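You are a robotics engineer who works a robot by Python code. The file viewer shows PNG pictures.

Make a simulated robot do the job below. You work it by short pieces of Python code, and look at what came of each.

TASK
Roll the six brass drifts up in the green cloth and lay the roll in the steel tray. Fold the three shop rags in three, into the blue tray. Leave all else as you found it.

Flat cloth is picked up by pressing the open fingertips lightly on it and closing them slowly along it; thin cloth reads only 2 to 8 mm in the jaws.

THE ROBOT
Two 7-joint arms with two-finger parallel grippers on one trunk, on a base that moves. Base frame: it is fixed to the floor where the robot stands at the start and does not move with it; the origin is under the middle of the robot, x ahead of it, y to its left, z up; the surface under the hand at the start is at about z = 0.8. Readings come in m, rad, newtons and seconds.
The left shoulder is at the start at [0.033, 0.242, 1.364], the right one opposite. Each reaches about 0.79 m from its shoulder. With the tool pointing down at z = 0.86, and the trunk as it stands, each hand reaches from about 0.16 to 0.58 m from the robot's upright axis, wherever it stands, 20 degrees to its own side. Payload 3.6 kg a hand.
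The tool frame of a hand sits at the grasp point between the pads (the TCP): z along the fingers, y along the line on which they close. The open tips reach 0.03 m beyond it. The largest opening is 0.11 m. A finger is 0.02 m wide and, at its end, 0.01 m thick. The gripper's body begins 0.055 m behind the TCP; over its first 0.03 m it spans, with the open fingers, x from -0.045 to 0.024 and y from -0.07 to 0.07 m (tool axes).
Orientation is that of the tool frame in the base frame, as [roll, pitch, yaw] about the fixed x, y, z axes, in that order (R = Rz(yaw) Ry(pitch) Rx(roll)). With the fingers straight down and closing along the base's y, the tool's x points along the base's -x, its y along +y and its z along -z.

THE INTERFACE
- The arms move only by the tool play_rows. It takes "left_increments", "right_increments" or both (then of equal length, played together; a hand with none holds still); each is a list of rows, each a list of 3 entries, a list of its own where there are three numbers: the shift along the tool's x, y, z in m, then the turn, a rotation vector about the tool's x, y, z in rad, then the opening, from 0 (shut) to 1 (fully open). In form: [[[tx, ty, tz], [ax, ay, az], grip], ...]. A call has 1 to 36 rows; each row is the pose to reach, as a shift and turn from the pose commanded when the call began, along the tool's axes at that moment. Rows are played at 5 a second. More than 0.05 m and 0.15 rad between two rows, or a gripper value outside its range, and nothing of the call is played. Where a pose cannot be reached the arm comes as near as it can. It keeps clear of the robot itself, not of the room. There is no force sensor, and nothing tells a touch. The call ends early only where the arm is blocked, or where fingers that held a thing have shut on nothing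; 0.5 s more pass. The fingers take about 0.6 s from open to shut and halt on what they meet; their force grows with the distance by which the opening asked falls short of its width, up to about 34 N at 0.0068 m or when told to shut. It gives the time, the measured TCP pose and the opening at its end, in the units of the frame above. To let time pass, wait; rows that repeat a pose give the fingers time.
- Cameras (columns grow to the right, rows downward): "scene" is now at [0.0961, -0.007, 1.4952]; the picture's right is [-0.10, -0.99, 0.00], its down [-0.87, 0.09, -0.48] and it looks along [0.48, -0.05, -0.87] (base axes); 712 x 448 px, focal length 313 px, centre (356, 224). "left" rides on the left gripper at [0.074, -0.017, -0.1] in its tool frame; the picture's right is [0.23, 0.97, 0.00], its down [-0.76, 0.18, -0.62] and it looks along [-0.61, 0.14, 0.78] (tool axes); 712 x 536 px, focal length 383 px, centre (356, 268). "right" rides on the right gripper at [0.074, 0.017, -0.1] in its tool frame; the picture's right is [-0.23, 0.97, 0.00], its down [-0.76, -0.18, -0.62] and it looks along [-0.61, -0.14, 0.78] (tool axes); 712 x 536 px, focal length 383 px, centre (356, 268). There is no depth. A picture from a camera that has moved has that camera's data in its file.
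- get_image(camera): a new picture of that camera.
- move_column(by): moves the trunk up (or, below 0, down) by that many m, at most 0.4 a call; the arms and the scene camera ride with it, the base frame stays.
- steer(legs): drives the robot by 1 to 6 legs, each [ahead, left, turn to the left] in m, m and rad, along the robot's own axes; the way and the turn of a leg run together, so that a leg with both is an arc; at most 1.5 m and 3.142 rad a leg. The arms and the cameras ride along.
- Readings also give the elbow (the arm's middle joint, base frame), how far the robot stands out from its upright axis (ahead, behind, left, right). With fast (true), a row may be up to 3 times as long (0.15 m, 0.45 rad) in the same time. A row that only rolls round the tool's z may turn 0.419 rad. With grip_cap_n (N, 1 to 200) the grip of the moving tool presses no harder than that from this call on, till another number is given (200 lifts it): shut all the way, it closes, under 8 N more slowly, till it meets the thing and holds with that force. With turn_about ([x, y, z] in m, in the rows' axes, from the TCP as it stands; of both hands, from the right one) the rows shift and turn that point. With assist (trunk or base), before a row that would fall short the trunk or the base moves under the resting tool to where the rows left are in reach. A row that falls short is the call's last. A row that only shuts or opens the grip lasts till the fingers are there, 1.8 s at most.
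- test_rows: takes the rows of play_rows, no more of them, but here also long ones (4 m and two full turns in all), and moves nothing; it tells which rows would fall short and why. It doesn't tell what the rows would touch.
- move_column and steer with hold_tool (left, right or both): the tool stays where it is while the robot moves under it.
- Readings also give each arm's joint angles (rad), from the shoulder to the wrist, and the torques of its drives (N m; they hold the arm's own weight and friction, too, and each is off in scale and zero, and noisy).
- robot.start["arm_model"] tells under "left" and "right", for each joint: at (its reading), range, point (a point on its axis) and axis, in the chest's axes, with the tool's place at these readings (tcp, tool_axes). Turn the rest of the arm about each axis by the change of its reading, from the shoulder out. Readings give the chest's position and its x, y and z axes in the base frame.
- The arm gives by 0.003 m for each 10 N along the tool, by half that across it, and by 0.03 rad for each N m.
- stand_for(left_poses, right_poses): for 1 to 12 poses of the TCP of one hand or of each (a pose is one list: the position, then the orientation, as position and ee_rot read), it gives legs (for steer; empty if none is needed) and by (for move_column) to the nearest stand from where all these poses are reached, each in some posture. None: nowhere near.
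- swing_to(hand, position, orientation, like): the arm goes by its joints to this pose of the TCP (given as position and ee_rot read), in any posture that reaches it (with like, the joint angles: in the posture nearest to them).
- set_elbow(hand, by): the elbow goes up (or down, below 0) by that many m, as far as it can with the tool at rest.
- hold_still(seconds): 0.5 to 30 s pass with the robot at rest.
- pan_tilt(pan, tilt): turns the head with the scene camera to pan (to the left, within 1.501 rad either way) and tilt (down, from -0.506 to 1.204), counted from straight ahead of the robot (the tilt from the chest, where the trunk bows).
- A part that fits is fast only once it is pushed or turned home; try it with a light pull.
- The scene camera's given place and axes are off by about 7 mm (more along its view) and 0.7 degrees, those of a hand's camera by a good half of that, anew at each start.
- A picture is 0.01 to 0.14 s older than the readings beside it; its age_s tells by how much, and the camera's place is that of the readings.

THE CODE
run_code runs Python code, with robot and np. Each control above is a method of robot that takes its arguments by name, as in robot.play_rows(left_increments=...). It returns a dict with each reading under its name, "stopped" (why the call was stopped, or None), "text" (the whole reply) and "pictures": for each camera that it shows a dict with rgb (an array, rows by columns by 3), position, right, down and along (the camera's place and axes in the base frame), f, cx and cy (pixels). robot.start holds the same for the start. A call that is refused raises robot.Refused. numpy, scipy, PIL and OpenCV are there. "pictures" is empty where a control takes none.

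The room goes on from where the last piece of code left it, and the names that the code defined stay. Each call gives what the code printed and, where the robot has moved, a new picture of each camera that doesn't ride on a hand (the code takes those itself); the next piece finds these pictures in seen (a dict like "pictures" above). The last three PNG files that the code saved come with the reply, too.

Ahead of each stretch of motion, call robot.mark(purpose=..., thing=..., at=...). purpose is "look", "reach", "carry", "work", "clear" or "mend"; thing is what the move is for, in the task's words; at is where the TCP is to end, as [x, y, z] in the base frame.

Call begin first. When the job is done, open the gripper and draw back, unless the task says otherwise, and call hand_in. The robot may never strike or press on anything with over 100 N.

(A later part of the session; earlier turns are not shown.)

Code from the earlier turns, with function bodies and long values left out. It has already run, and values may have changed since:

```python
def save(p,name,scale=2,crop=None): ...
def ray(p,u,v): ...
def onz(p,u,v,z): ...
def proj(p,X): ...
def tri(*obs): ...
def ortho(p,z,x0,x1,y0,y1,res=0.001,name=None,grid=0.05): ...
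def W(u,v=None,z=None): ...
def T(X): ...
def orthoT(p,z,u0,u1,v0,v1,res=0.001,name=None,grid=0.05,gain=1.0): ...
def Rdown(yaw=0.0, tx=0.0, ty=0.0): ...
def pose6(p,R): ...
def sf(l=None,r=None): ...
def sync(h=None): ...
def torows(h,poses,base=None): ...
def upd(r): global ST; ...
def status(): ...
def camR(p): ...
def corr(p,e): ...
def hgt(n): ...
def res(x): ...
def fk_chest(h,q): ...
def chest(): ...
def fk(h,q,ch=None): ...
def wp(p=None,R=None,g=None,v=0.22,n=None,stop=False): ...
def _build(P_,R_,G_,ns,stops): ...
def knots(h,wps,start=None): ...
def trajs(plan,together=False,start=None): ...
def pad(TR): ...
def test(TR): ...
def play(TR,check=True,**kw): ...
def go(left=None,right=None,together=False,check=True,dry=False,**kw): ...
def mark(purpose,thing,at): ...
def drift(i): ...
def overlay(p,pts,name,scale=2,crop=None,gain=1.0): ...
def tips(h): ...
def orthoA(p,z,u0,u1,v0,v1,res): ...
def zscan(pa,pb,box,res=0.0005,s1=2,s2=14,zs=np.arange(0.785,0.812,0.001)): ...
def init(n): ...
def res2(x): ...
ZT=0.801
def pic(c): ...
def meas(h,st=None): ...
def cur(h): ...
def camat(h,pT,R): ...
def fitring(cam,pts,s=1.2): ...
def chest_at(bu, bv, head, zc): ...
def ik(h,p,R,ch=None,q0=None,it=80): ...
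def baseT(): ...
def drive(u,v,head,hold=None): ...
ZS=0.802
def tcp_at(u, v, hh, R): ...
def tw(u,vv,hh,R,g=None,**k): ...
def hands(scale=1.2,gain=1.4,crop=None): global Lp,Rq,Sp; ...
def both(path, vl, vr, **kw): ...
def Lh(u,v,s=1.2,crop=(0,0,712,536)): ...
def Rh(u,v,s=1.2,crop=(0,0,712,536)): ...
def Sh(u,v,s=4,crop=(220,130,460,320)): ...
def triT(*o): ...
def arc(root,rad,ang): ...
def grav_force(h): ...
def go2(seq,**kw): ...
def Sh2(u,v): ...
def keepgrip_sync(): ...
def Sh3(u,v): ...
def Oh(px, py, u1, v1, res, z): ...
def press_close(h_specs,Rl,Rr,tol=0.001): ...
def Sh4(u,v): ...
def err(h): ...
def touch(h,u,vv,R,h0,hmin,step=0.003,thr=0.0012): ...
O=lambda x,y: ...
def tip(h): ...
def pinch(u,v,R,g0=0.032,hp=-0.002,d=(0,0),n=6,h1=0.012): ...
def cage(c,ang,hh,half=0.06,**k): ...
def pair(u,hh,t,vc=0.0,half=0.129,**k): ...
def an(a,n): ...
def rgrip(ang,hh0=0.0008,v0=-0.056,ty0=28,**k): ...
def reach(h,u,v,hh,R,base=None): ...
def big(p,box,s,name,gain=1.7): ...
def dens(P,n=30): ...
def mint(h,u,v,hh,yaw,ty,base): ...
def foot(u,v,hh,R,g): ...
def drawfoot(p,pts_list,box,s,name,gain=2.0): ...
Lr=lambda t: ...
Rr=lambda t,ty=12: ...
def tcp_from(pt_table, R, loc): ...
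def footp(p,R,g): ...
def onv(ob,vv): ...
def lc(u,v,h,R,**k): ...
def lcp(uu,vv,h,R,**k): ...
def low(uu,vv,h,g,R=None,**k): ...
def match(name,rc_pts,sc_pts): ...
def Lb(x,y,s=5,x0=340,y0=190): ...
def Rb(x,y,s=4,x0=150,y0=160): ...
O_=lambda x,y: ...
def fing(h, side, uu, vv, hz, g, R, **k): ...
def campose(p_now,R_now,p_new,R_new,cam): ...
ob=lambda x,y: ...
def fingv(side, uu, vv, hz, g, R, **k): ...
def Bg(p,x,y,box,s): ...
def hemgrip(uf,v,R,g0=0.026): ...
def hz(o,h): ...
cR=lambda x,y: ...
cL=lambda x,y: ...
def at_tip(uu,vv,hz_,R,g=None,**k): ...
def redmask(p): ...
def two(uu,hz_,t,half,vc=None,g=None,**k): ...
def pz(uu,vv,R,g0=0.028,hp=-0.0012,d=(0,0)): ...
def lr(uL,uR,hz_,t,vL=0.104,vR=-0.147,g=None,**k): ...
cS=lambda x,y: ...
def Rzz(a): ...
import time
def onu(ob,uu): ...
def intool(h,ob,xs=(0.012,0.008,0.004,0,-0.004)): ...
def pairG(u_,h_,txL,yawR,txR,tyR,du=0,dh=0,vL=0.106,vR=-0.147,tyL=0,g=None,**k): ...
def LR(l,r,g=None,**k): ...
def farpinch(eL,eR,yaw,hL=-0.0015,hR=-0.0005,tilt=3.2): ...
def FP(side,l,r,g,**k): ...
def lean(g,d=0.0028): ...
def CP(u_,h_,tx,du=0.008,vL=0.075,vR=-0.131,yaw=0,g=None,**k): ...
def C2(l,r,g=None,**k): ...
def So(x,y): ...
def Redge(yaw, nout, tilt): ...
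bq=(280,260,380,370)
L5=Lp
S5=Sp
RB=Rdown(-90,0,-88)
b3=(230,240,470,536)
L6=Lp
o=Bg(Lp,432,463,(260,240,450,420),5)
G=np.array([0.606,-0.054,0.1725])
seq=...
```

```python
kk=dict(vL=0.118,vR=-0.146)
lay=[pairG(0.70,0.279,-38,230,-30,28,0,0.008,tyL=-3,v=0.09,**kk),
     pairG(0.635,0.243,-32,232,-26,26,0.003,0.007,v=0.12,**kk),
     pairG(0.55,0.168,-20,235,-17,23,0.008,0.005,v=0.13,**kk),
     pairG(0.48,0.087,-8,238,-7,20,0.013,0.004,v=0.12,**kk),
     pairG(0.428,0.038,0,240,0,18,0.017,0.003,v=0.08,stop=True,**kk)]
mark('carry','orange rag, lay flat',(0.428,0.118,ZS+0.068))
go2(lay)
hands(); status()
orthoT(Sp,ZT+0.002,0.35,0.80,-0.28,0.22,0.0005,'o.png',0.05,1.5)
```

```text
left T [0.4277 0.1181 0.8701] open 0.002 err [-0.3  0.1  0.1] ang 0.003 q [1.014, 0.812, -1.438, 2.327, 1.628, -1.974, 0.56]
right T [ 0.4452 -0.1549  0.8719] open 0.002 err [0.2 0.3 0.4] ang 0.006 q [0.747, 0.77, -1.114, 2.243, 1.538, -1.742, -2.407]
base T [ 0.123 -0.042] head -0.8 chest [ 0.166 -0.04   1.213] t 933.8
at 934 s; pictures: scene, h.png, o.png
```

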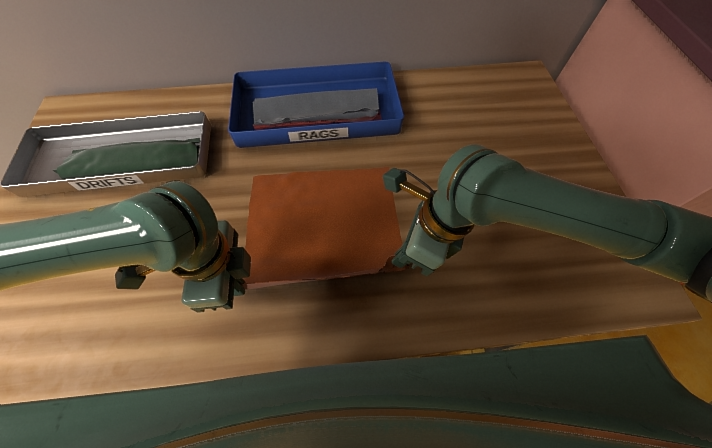

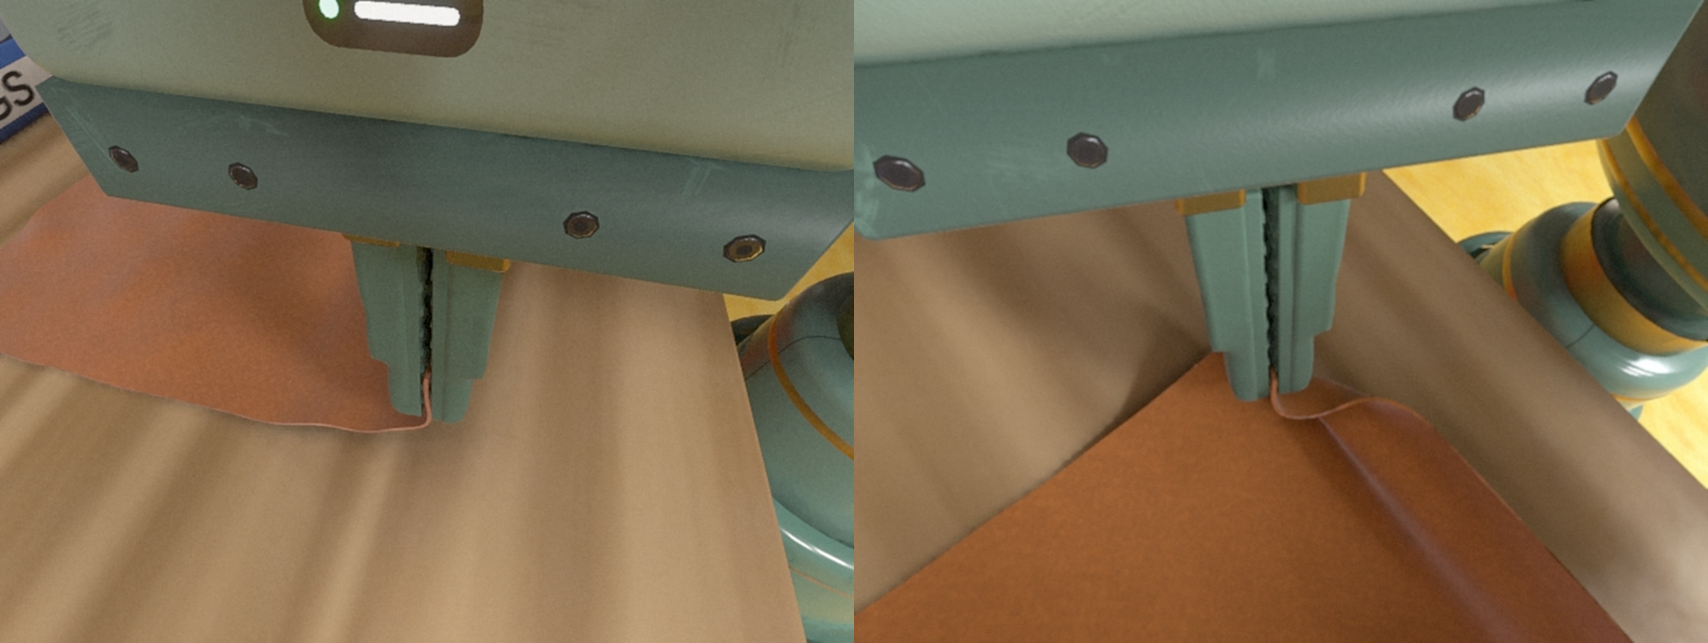

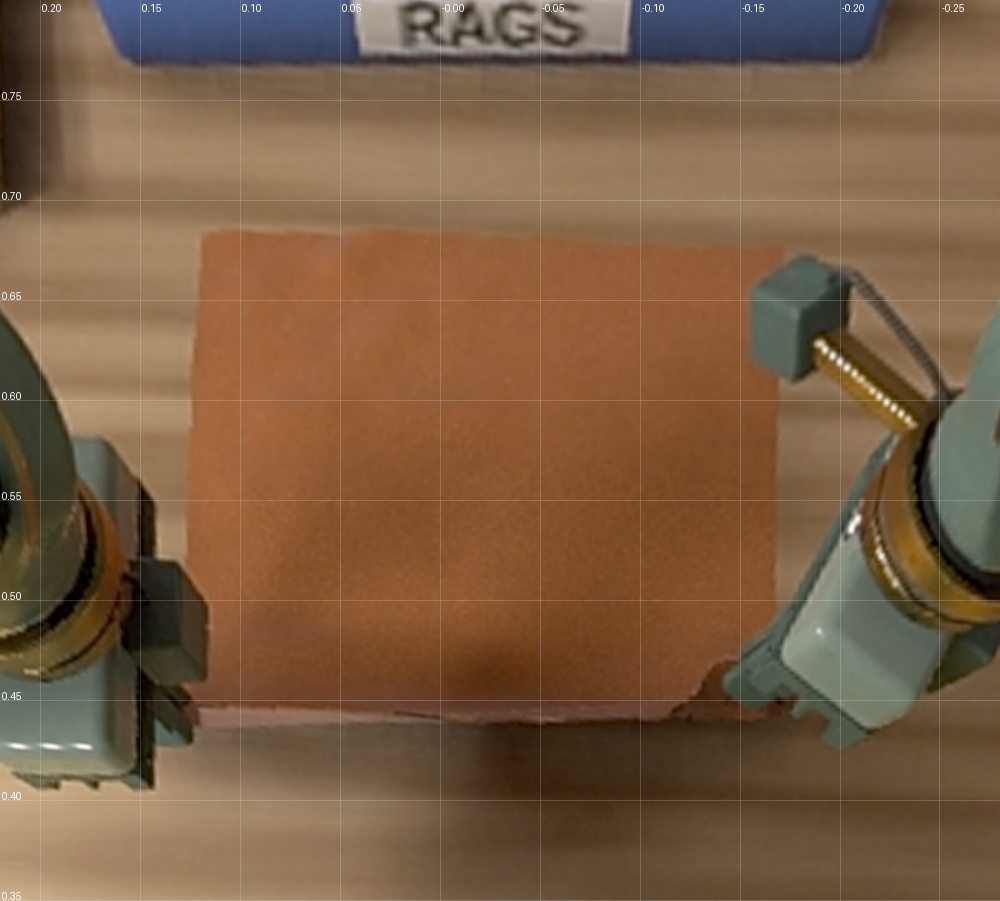

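```python
fold=[LR((0.442,0.117,0.054,-90.5,4,0),(0.452,-0.146,0.058,230,2,20),v=0.1),
      LR((0.476,0.115,0.070,-91,12,0),(0.478,-0.147,0.076,215,5,24),v=0.1),
      LR((0.523,0.112,0.050,-91.5,22,0),(0.523,-0.149,0.056,196,8,24),v=0.1),
      LR((0.549,0.110,0.023,-91.6,30,0),(0.550,-0.151,0.025,181,8,22),v=0.08),
      LR((0.550,0.110,0.011,-91.6,30,0),(0.551,-0.152,0.012,178,8,20),v=0.05,stop=True)]
mark('work','orange rag, first fold',(0.565,0.11,ZS+0.037))
go2(fold)
hands(); status()
orthoT(Sp,ZT+0.004,0.35,0.80,-0.28,0.22,0.0005,'o.png',0.05,1.5)
```

```text
left T [0.565  0.1107 0.8394] open 0.002 err [-0.   0.7  0.5] ang 0.006 q [1.173, 0.435, -1.377, 1.26, 2.276, -2.176, -0.002]
right T [ 0.5554 -0.162   0.8422] open 0.002 err [0.5 0.3 0.3] ang 0.003 q [0.925, 0.616, -1.124, 1.681, 1.791, -1.667, -1.7]
base T [ 0.123 -0.042] head -0.8 chest [ 0.166 -0.04   1.214] t 936.9
at 937 s; pictures: scene, h.png, o.png
```

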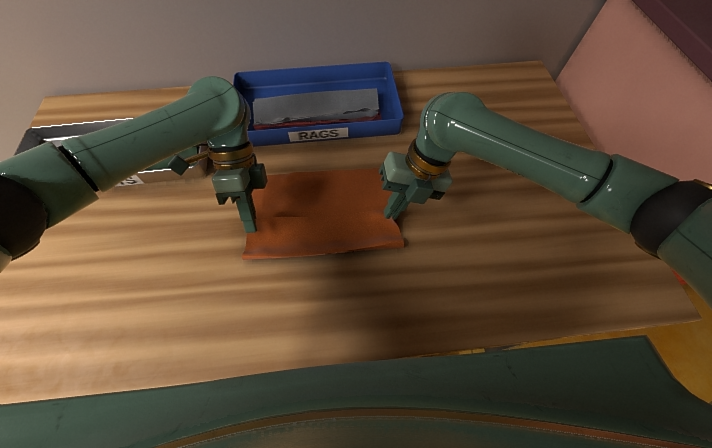

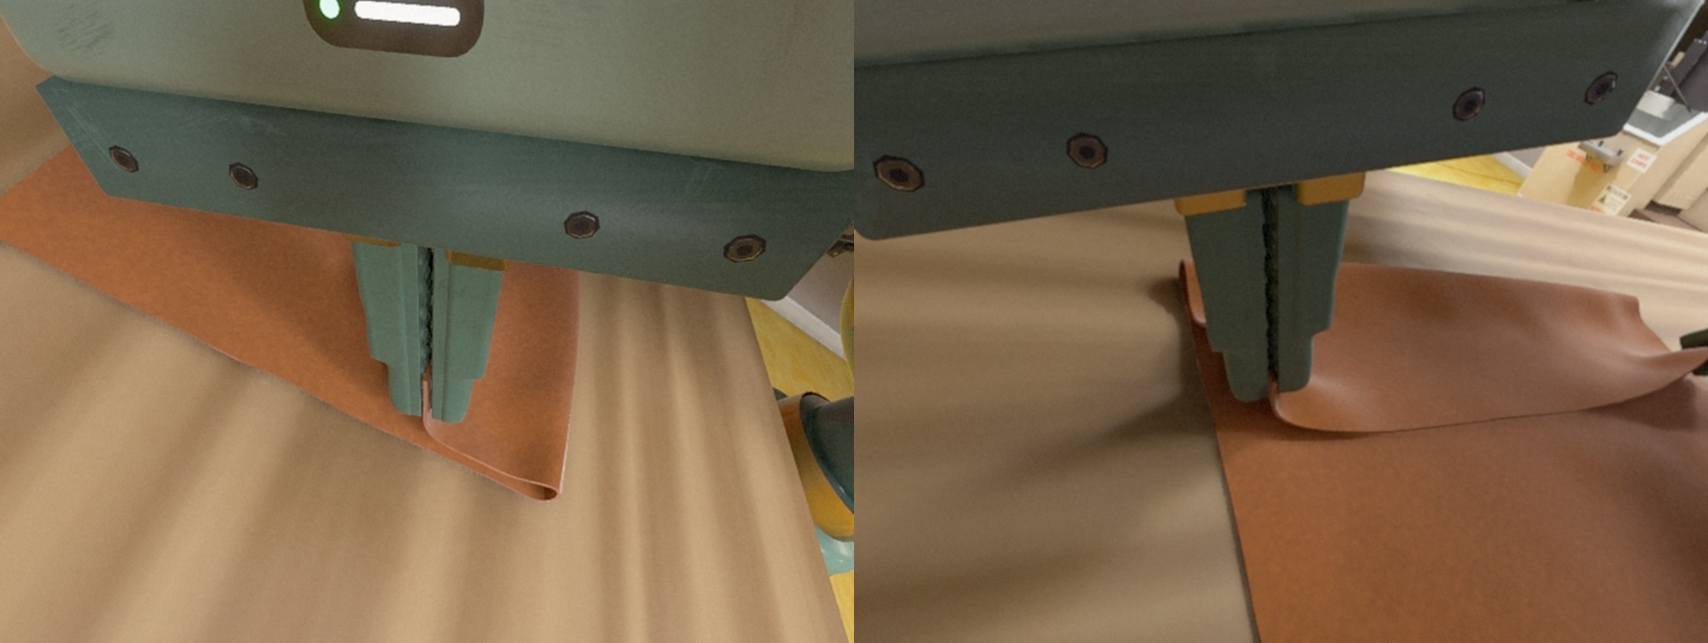

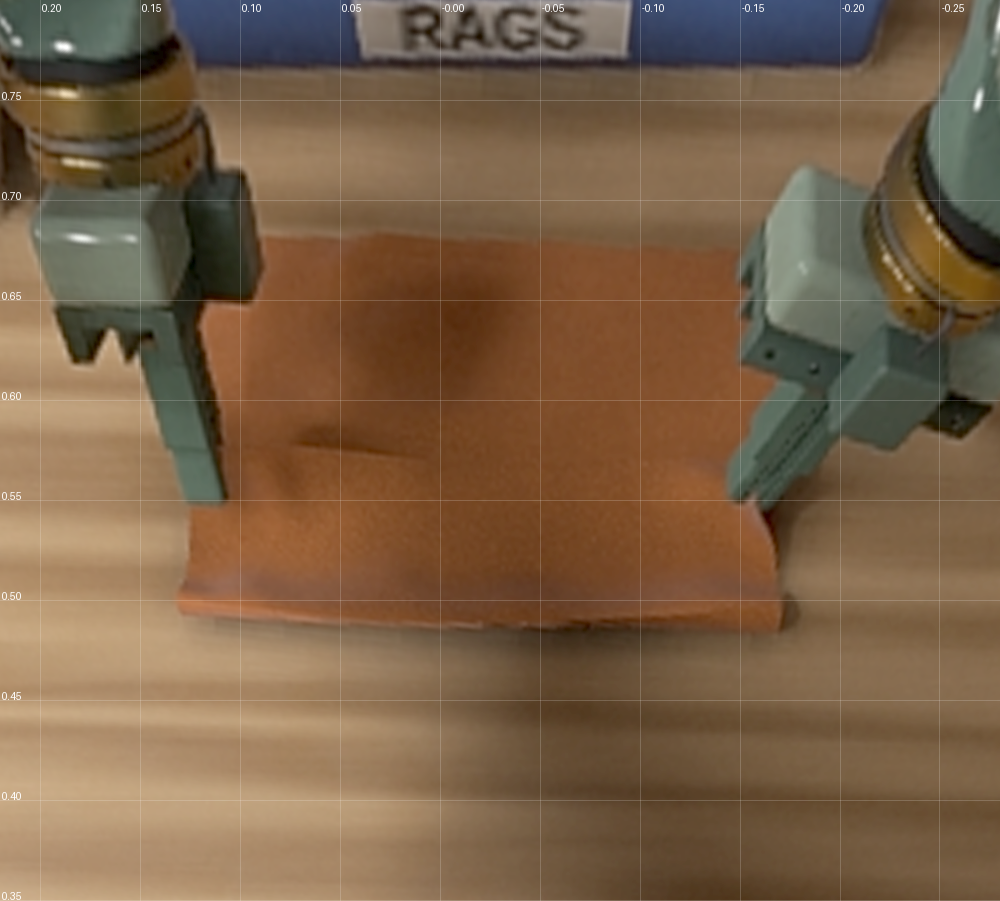

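```python
mark('reach','orange rag, far corners',(0.672,0.106,ZS+0.065))
rel=[LR((0.552,0.111,0.011,-91.6,30,0),(0.553,-0.153,0.012,178,8,20),n=1),
     LR((0.558,0.111,0.013,-91.6,30,0),(0.553,-0.158,0.015,178,8,20),0.02,n=3),
     LR((0.583,0.111,0.05,-91.6,24,0),(0.565,-0.169,0.055,168,8,17),0.026,n=3)]
pre=[LR((0.632,0.108,0.06,-91.6,12,0),(0.622,-0.162,0.068,123,5,6),0.032,n=5),
     LR((0.672,0.106,0.035,-91.6,3.2,0),(0.665,-0.159,0.035,88.4,3.2,0),0.034,n=5,stop=True)]
go2(rel+pre)
hands(); status()
orthoT(Sp,ZT+0.004,0.35,0.80,-0.28,0.22,0.0005,'o.png',0.05,1.5)
```

```text
left T [0.6742 0.1064 0.8678] open 0.0339 err [0.5 0.4 0.9] ang 0.003 q [1.215, 0.393, -1.241, 1.22, 1.772, -1.916, -0.208]
right T [ 0.6675 -0.1587  0.8673] open 0.0328 err [0.9 0.3 0.4] ang 0.005 q [1.293, 0.316, -1.391, 1.173, 1.812, -1.824, -0.138]
base T [ 0.123 -0.042] head -0.8 chest [ 0.166 -0.04   1.214] t 941.1
at 941 s; pictures: scene, h.png, o.png
```

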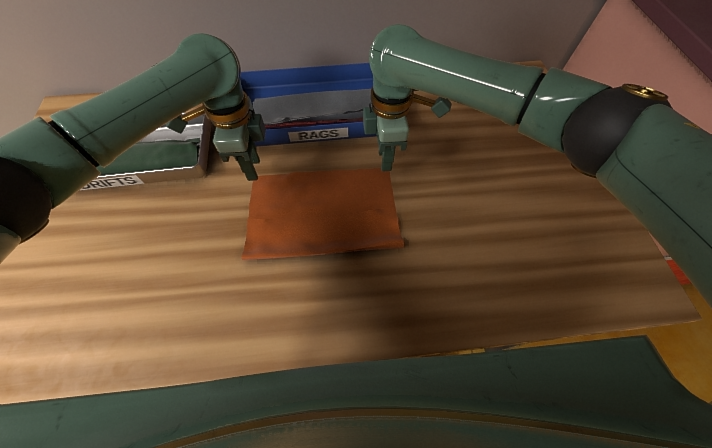

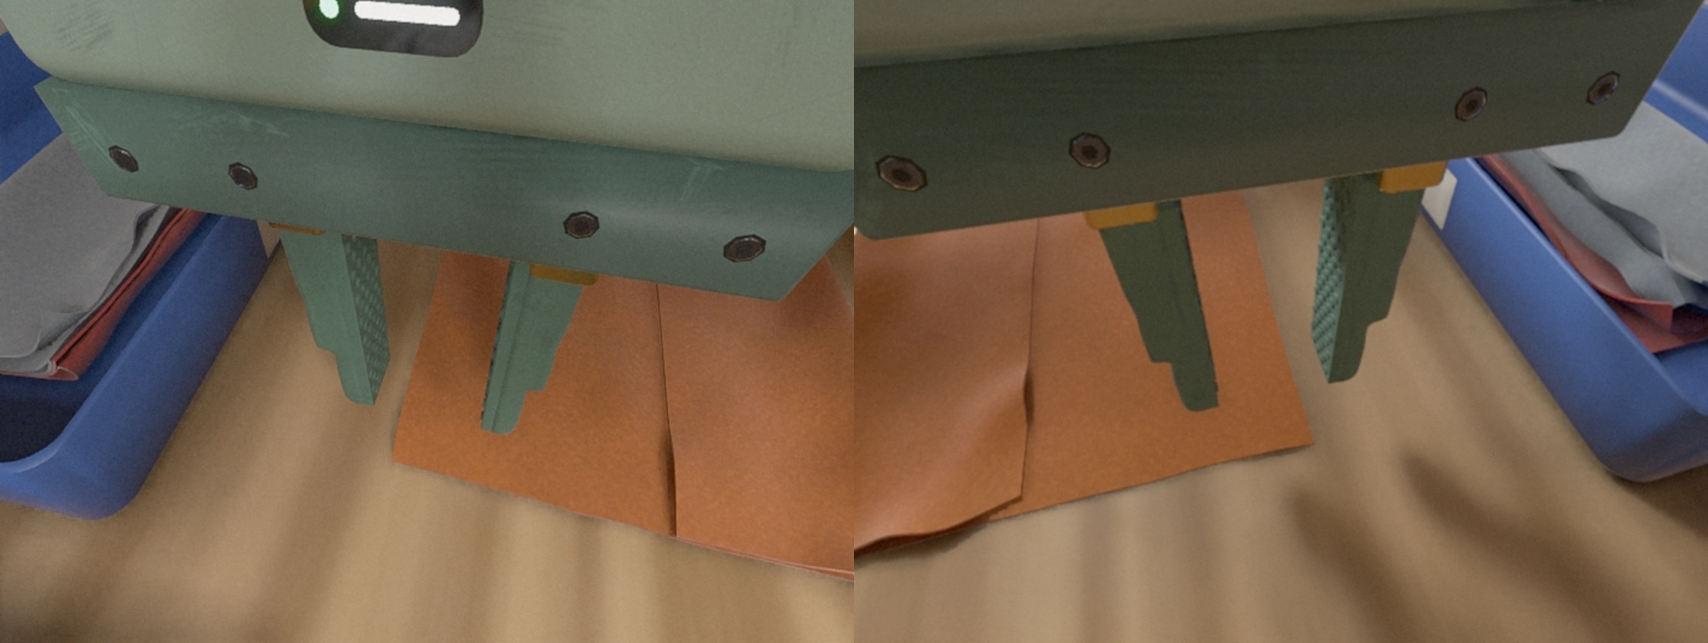

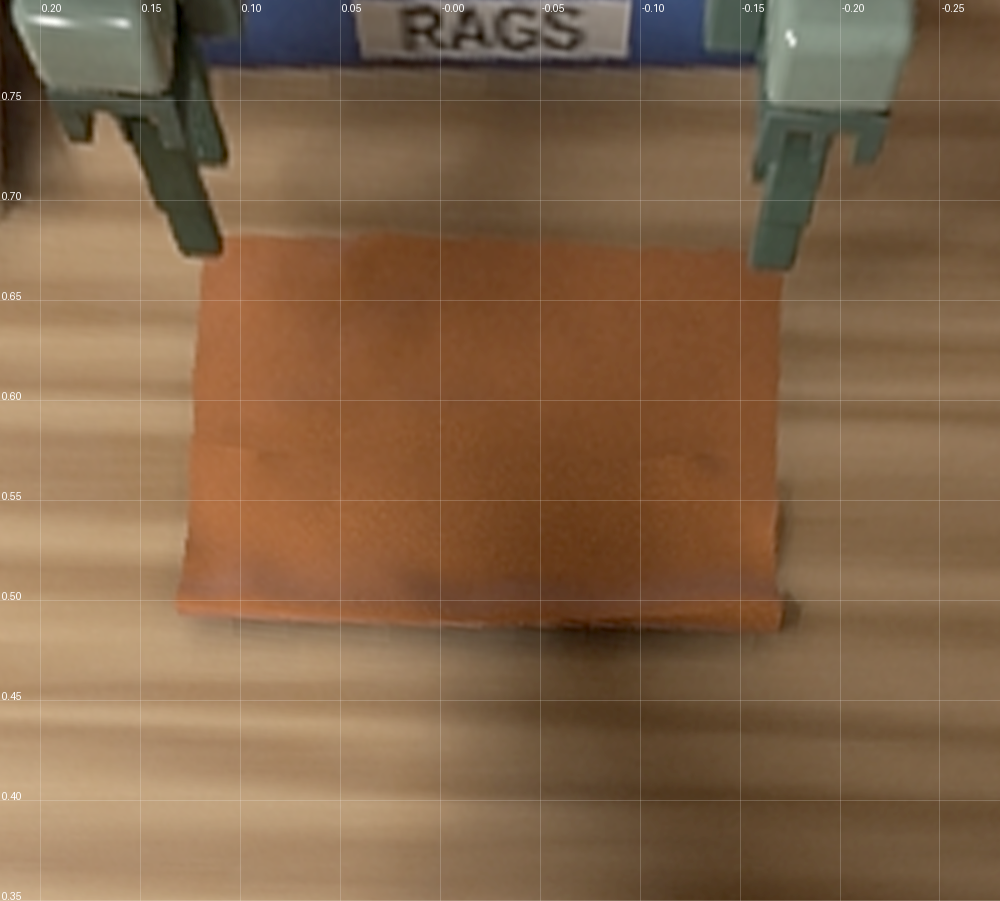

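```python
FL=hz(Lh(393,460),0.0015); FR=hz(Rh(1314,441),0.002)
eL=hz(Lh(402,410),0.0015); eR=hz(Rh(1302,400),0.002)
print('FL',FL,eL,'flapL',hz(Lh(677,537),0.003),hz(Lh(660,300),0.004))
print('FR',FR,eR,'flapR',hz(Rh(1021,495),0.004),hz(Rh(1034,260),0.004))
seq,fL,fR=farpinch((FL[0],FL[1]-0.013),(FR[0]+0.0005,FR[1]+0.013),-1.6,hR=-0.0002)
print(fL,fR)
mark('reach','orange rag, far corners',(fL[0],fL[1],ZS+0.03))
go2(seq)
hands(); status()
```

```text
FL [0.684  0.1195] [0.6856 0.0986] flapL [0.5809 0.125 ] [0.5748 0.012 ]
FR [ 0.6776 -0.1716] [ 0.6781 -0.1545] flapR [ 0.5744 -0.1629] [ 0.5713 -0.0425]
[0.66900585 0.10691882] [ 0.66310585 -0.15818118]
left T [0.6707 0.1067 0.8377] open 0.002 err [ 0.1 -0.2  6.8] ang 0.003 q [1.164, 0.37, -1.239, 1.166, 1.698, -1.845, -0.272]
right T [ 0.6654 -0.1583  0.8335] open 0.0 err [ 0.6 -0.1  1.3] ang 0.004 q [1.234, 0.286, -1.389, 1.101, 1.73, -1.744, -0.213]
base T [ 0.123 -0.042] head -0.8 chest [ 0.165 -0.04   1.214] t 951.9
at 952 s; pictures: scene, h.png
```

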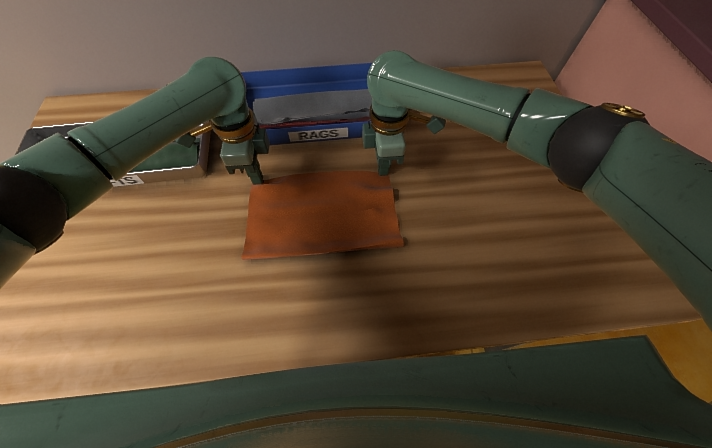

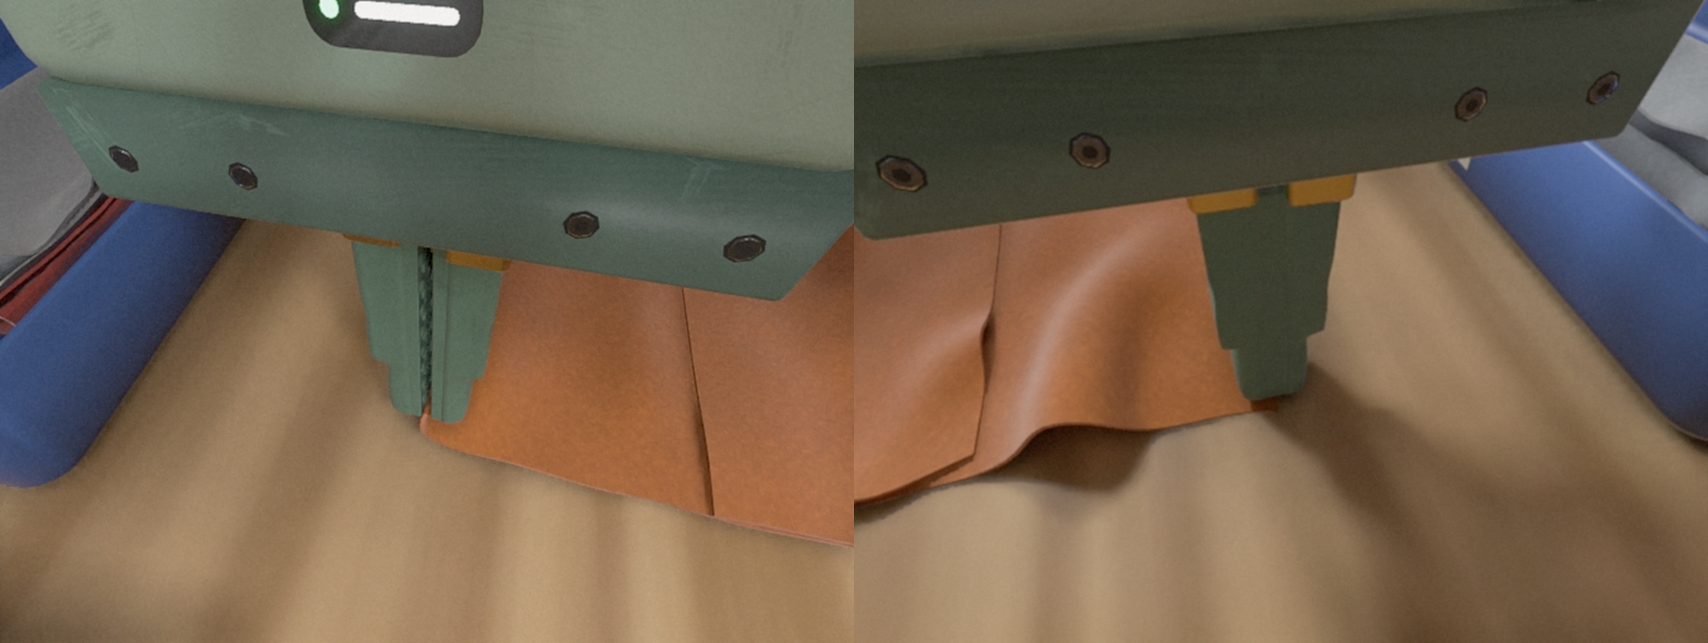

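```python
mark('mend','orange rag, far right corner',(0.664,-0.158,ZS+0.042))
go([at_tip(fL[0],fL[1],0.010,Rdown(-91.6,2,0),0,n=5,stop=True)],
   [at_tip(0.663,-0.158,0.010,Rdown(88.4,2.2,0),0.008,n=2),at_tip(0.664,-0.158,0.014,Rdown(88.4,2.2,0),0.036,n=3,stop=True)],together=False)
hands(); status()
big(Lp,(300,270,450,400),6,'b.png',1.6)
```

```text
left T [0.6701 0.1078 0.8424] open 0.0016 err [0.  0.9 0.5] ang 0.002 q [1.166, 0.393, -1.241, 1.22, 1.688, -1.845, -0.244]
right T [ 0.6656 -0.1571  0.8462] open 0.0359 err [0.5 0.9 0.2] ang 0.003 q [1.251, 0.307, -1.388, 1.155, 1.745, -1.768, -0.173]
base T [ 0.123 -0.042] head -0.8 chest [ 0.166 -0.04   1.214] t 954.0
at 954 s; pictures: scene, h.png, b.png
```

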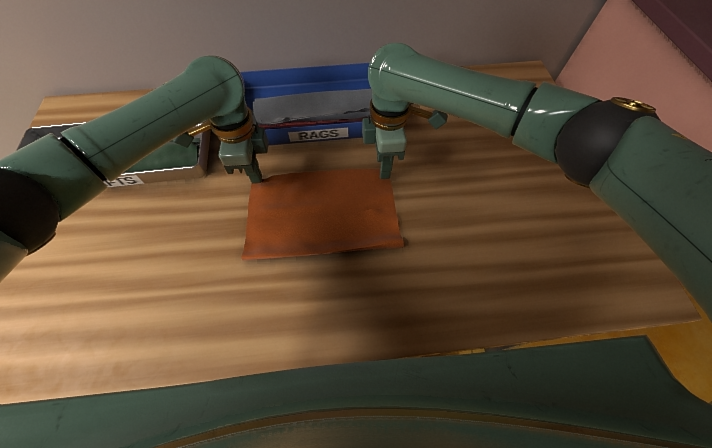

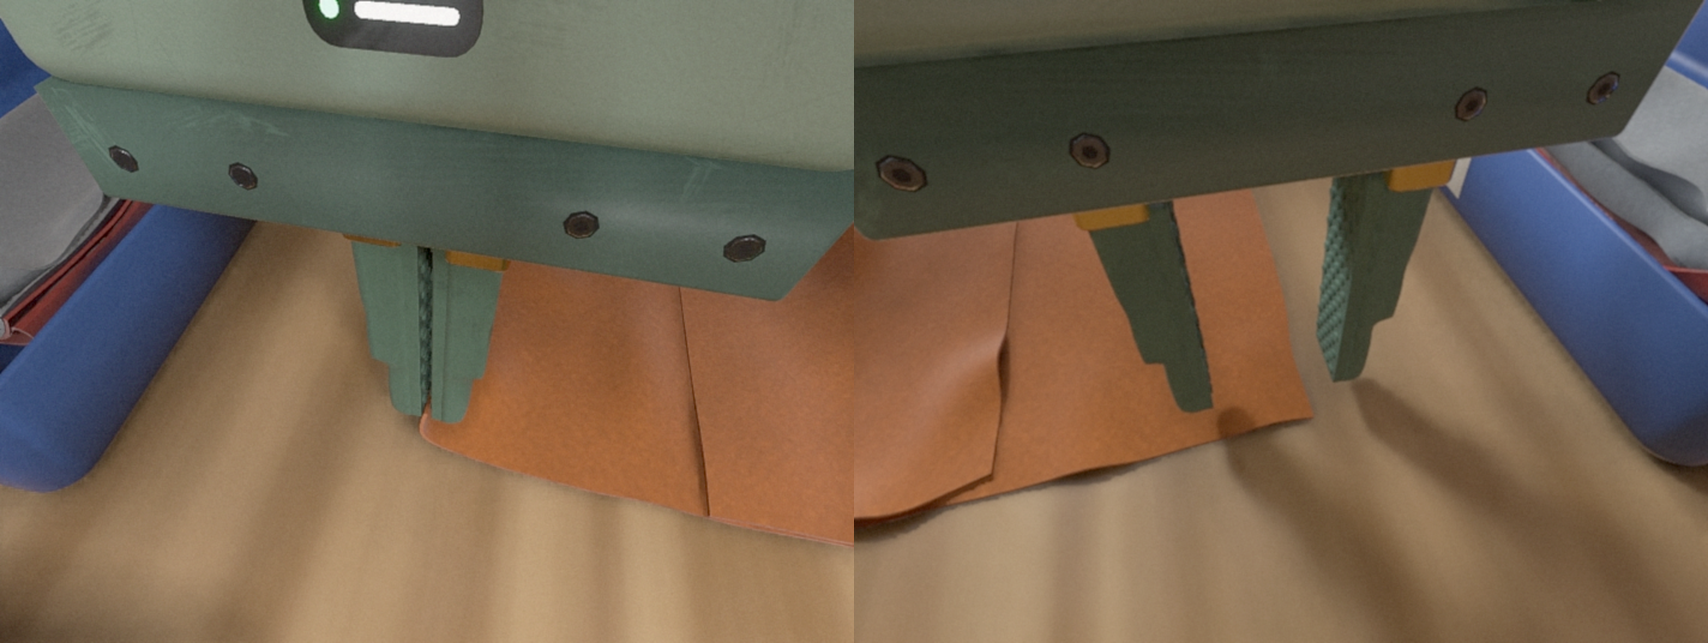

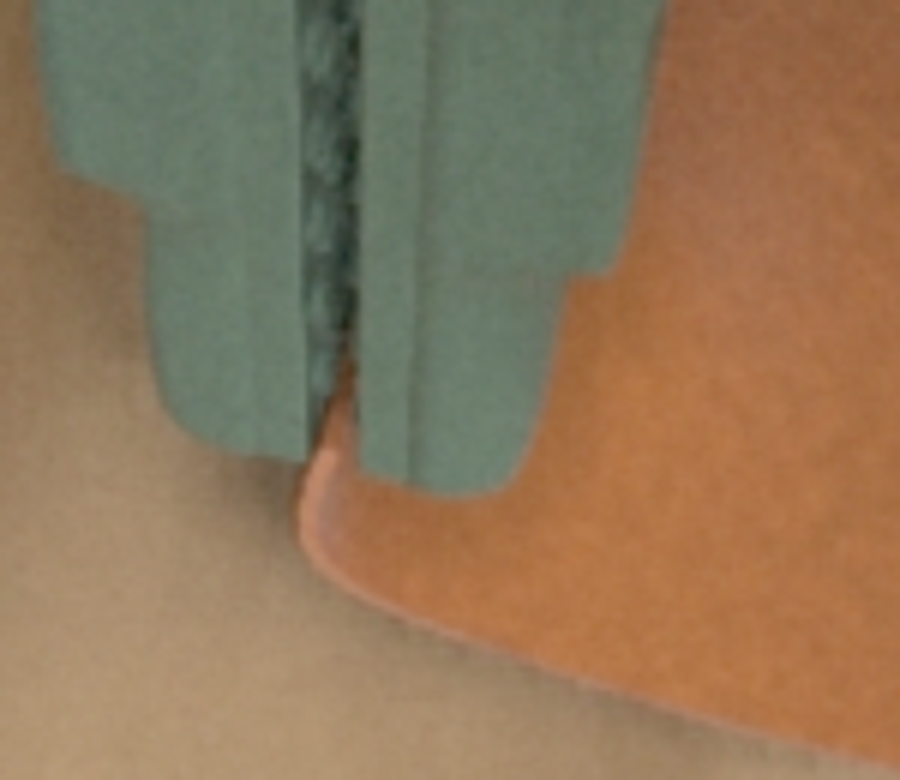

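```python
FR=hz(Rh(1312,416),0.002); print(FR)
Ra=Rdown(88.4,2.2,0)
cu=FR[0]+0.0005-0.012; cv=FR[1]+0.0135
mark('mend','orange rag, far right corner',(cu,cv,ZS+0.03))
go(right=[at_tip(cu,cv,-0.0016,Ra,0.036,n=4,stop=True),at_tip(cu-0.002,cv,-0.0014,Ra,0.004,n=7),at_tip(cu-0.002,cv,0.001,Ra,0,n=2,stop=True)])
hands(); status()
big(Rq,(250,250,430,400),6,'a.png',1.8)
```

```text
[ 0.6757 -0.1701]
left T [0.67   0.1078 0.8422] open 0.0016 err [-0.1  0.8  0.3] ang 0.002 q [1.166, 0.393, -1.241, 1.218, 1.688, -1.843, -0.244]
right T [ 0.6637 -0.1561  0.8333] open 0.0023 err [0.4 0.5 0.3] ang 0.004 q [1.229, 0.298, -1.389, 1.141, 1.709, -1.737, -0.192]
base T [ 0.123 -0.042] head -0.8 chest [ 0.166 -0.04   1.213] t 958.0
at 958 s; pictures: scene, h.png, a.png
```

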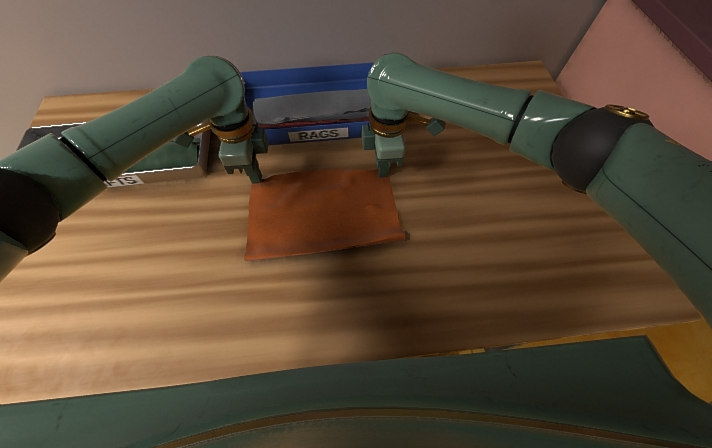

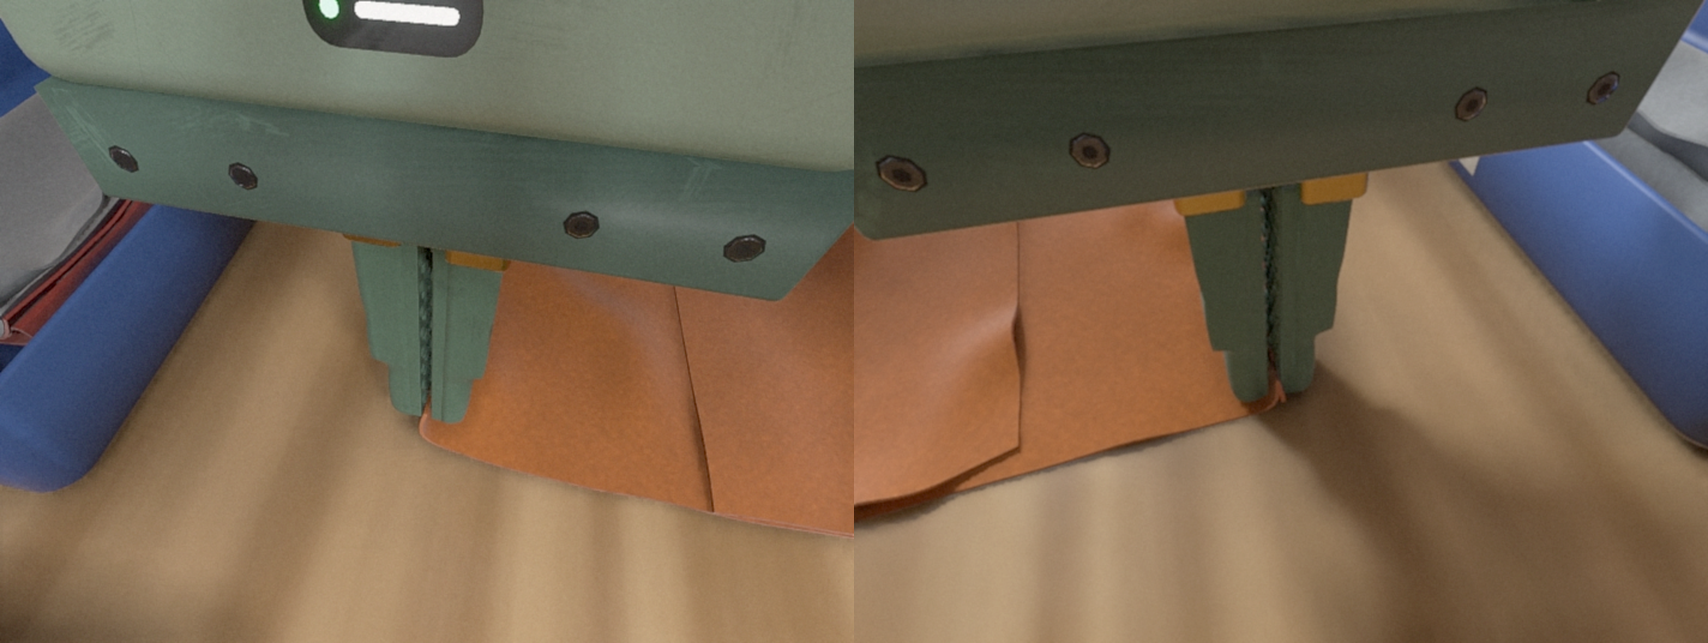

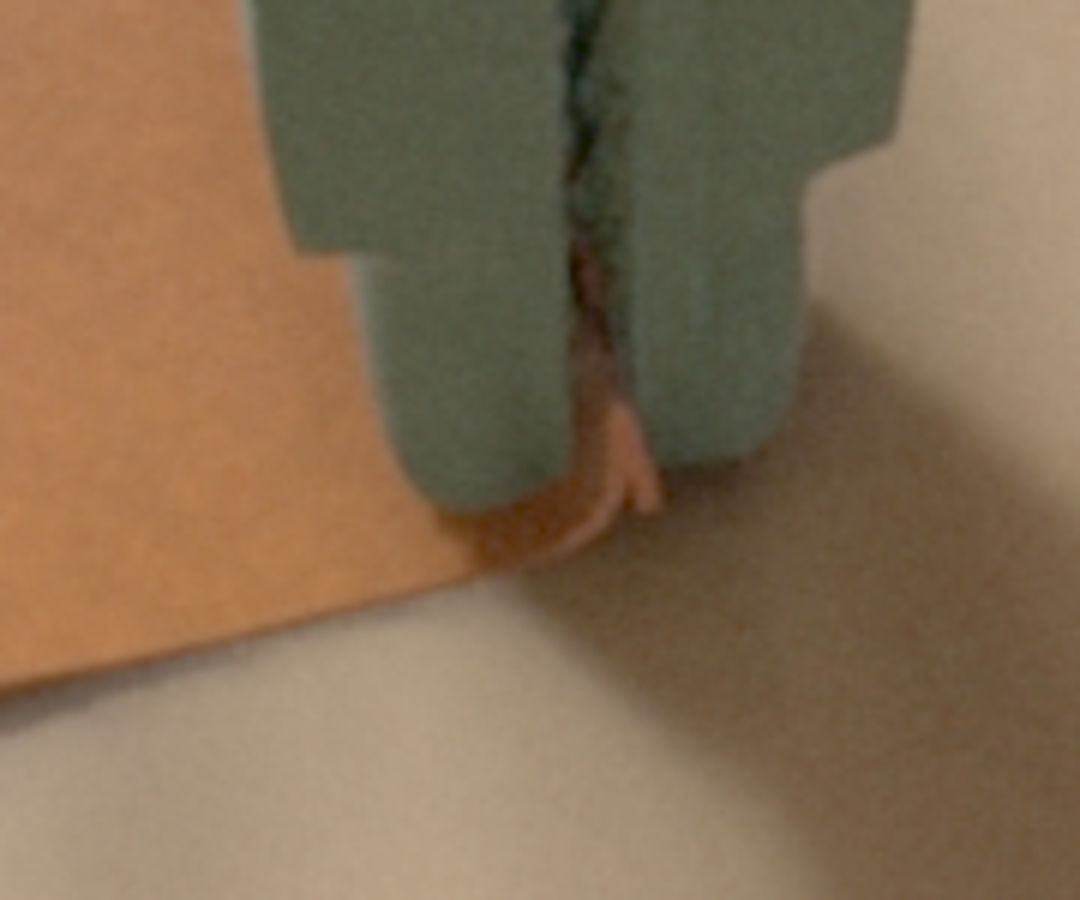

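```python
print('flapL',hz(Lh(713,511),0.003),'flapR',hz(Rh(1019,448),0.005))
orthoT(Sp,ZT+0.006,0.42,0.74,-0.25,0.18,0.0004,'o.png',0.05,1.5)
```

```text
flapL [0.5795 0.1254] flapR [ 0.5889 -0.1632]
at 958 s; pictures: o.png
```

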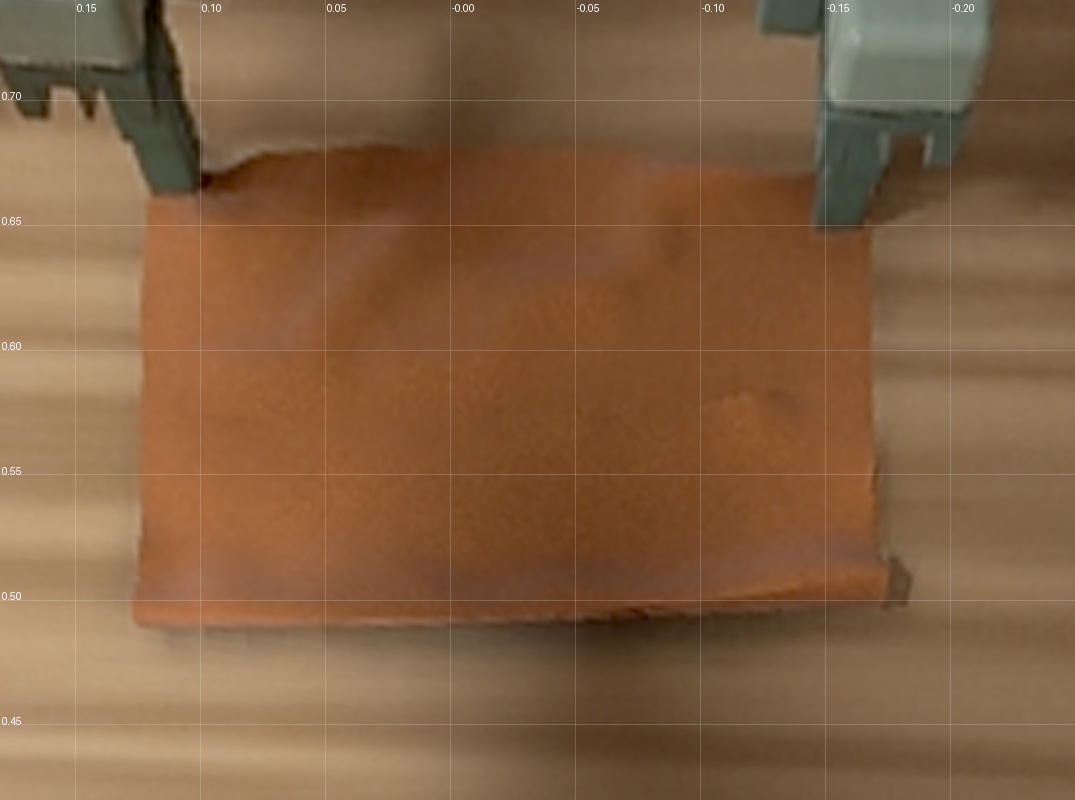

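```python
f2=[LR((0.660,0.107,0.040,-90,0,0),(0.657,-0.156,0.030,90,0,0),v=0.1),
    LR((0.628,0.107,0.068,-89,-4,0),(0.635,-0.156,0.052,91,-4,0),v=0.1),
    LR((0.585,0.108,0.070,-88.5,-9,0),(0.603,-0.155,0.056,91.5,-10,0),v=0.1),
    LR((0.548,0.109,0.042,-88.2,-14,0),(0.574,-0.154,0.038,91.8,-17,0),v=0.1),
    LR((0.519,0.109,0.014,-88.2,-18,0),(0.550,-0.154,0.018,91.8,-24,0),v=0.06,stop=True)]
mark('work','orange rag, second fold',(0.51,0.109,ZS+0.042))
go2(f2)
hands(); status()
big(Lp,(170,290,460,420),5,'a.png',1.6)
big(Rq,(220,270,510,400),5,'b.png',2.0)
orthoT(Sp,ZT+0.008,0.42,0.74,-0.25,0.18,0.0004,'o.png',0.05,1.5)
```

```text
left T [0.5098 0.1098 0.8453] open 0.0016 err [0.1 0.8 0.8] ang 0.004 q [0.927, 0.749, -1.389, 2.175, 1.194, -1.852, 0.436]
right T [ 0.5374 -0.1538  0.8473] open 0.0023 err [-0.4  0.2 -0.1] ang 0.005 q [1.082, 0.614, -1.56, 2.066, 1.094, -1.765, 0.436]
base T [ 0.123 -0.042] head -0.8 chest [ 0.166 -0.04   1.213] t 961.5
at 962 s; pictures: scene, a.png, b.png, o.png
```

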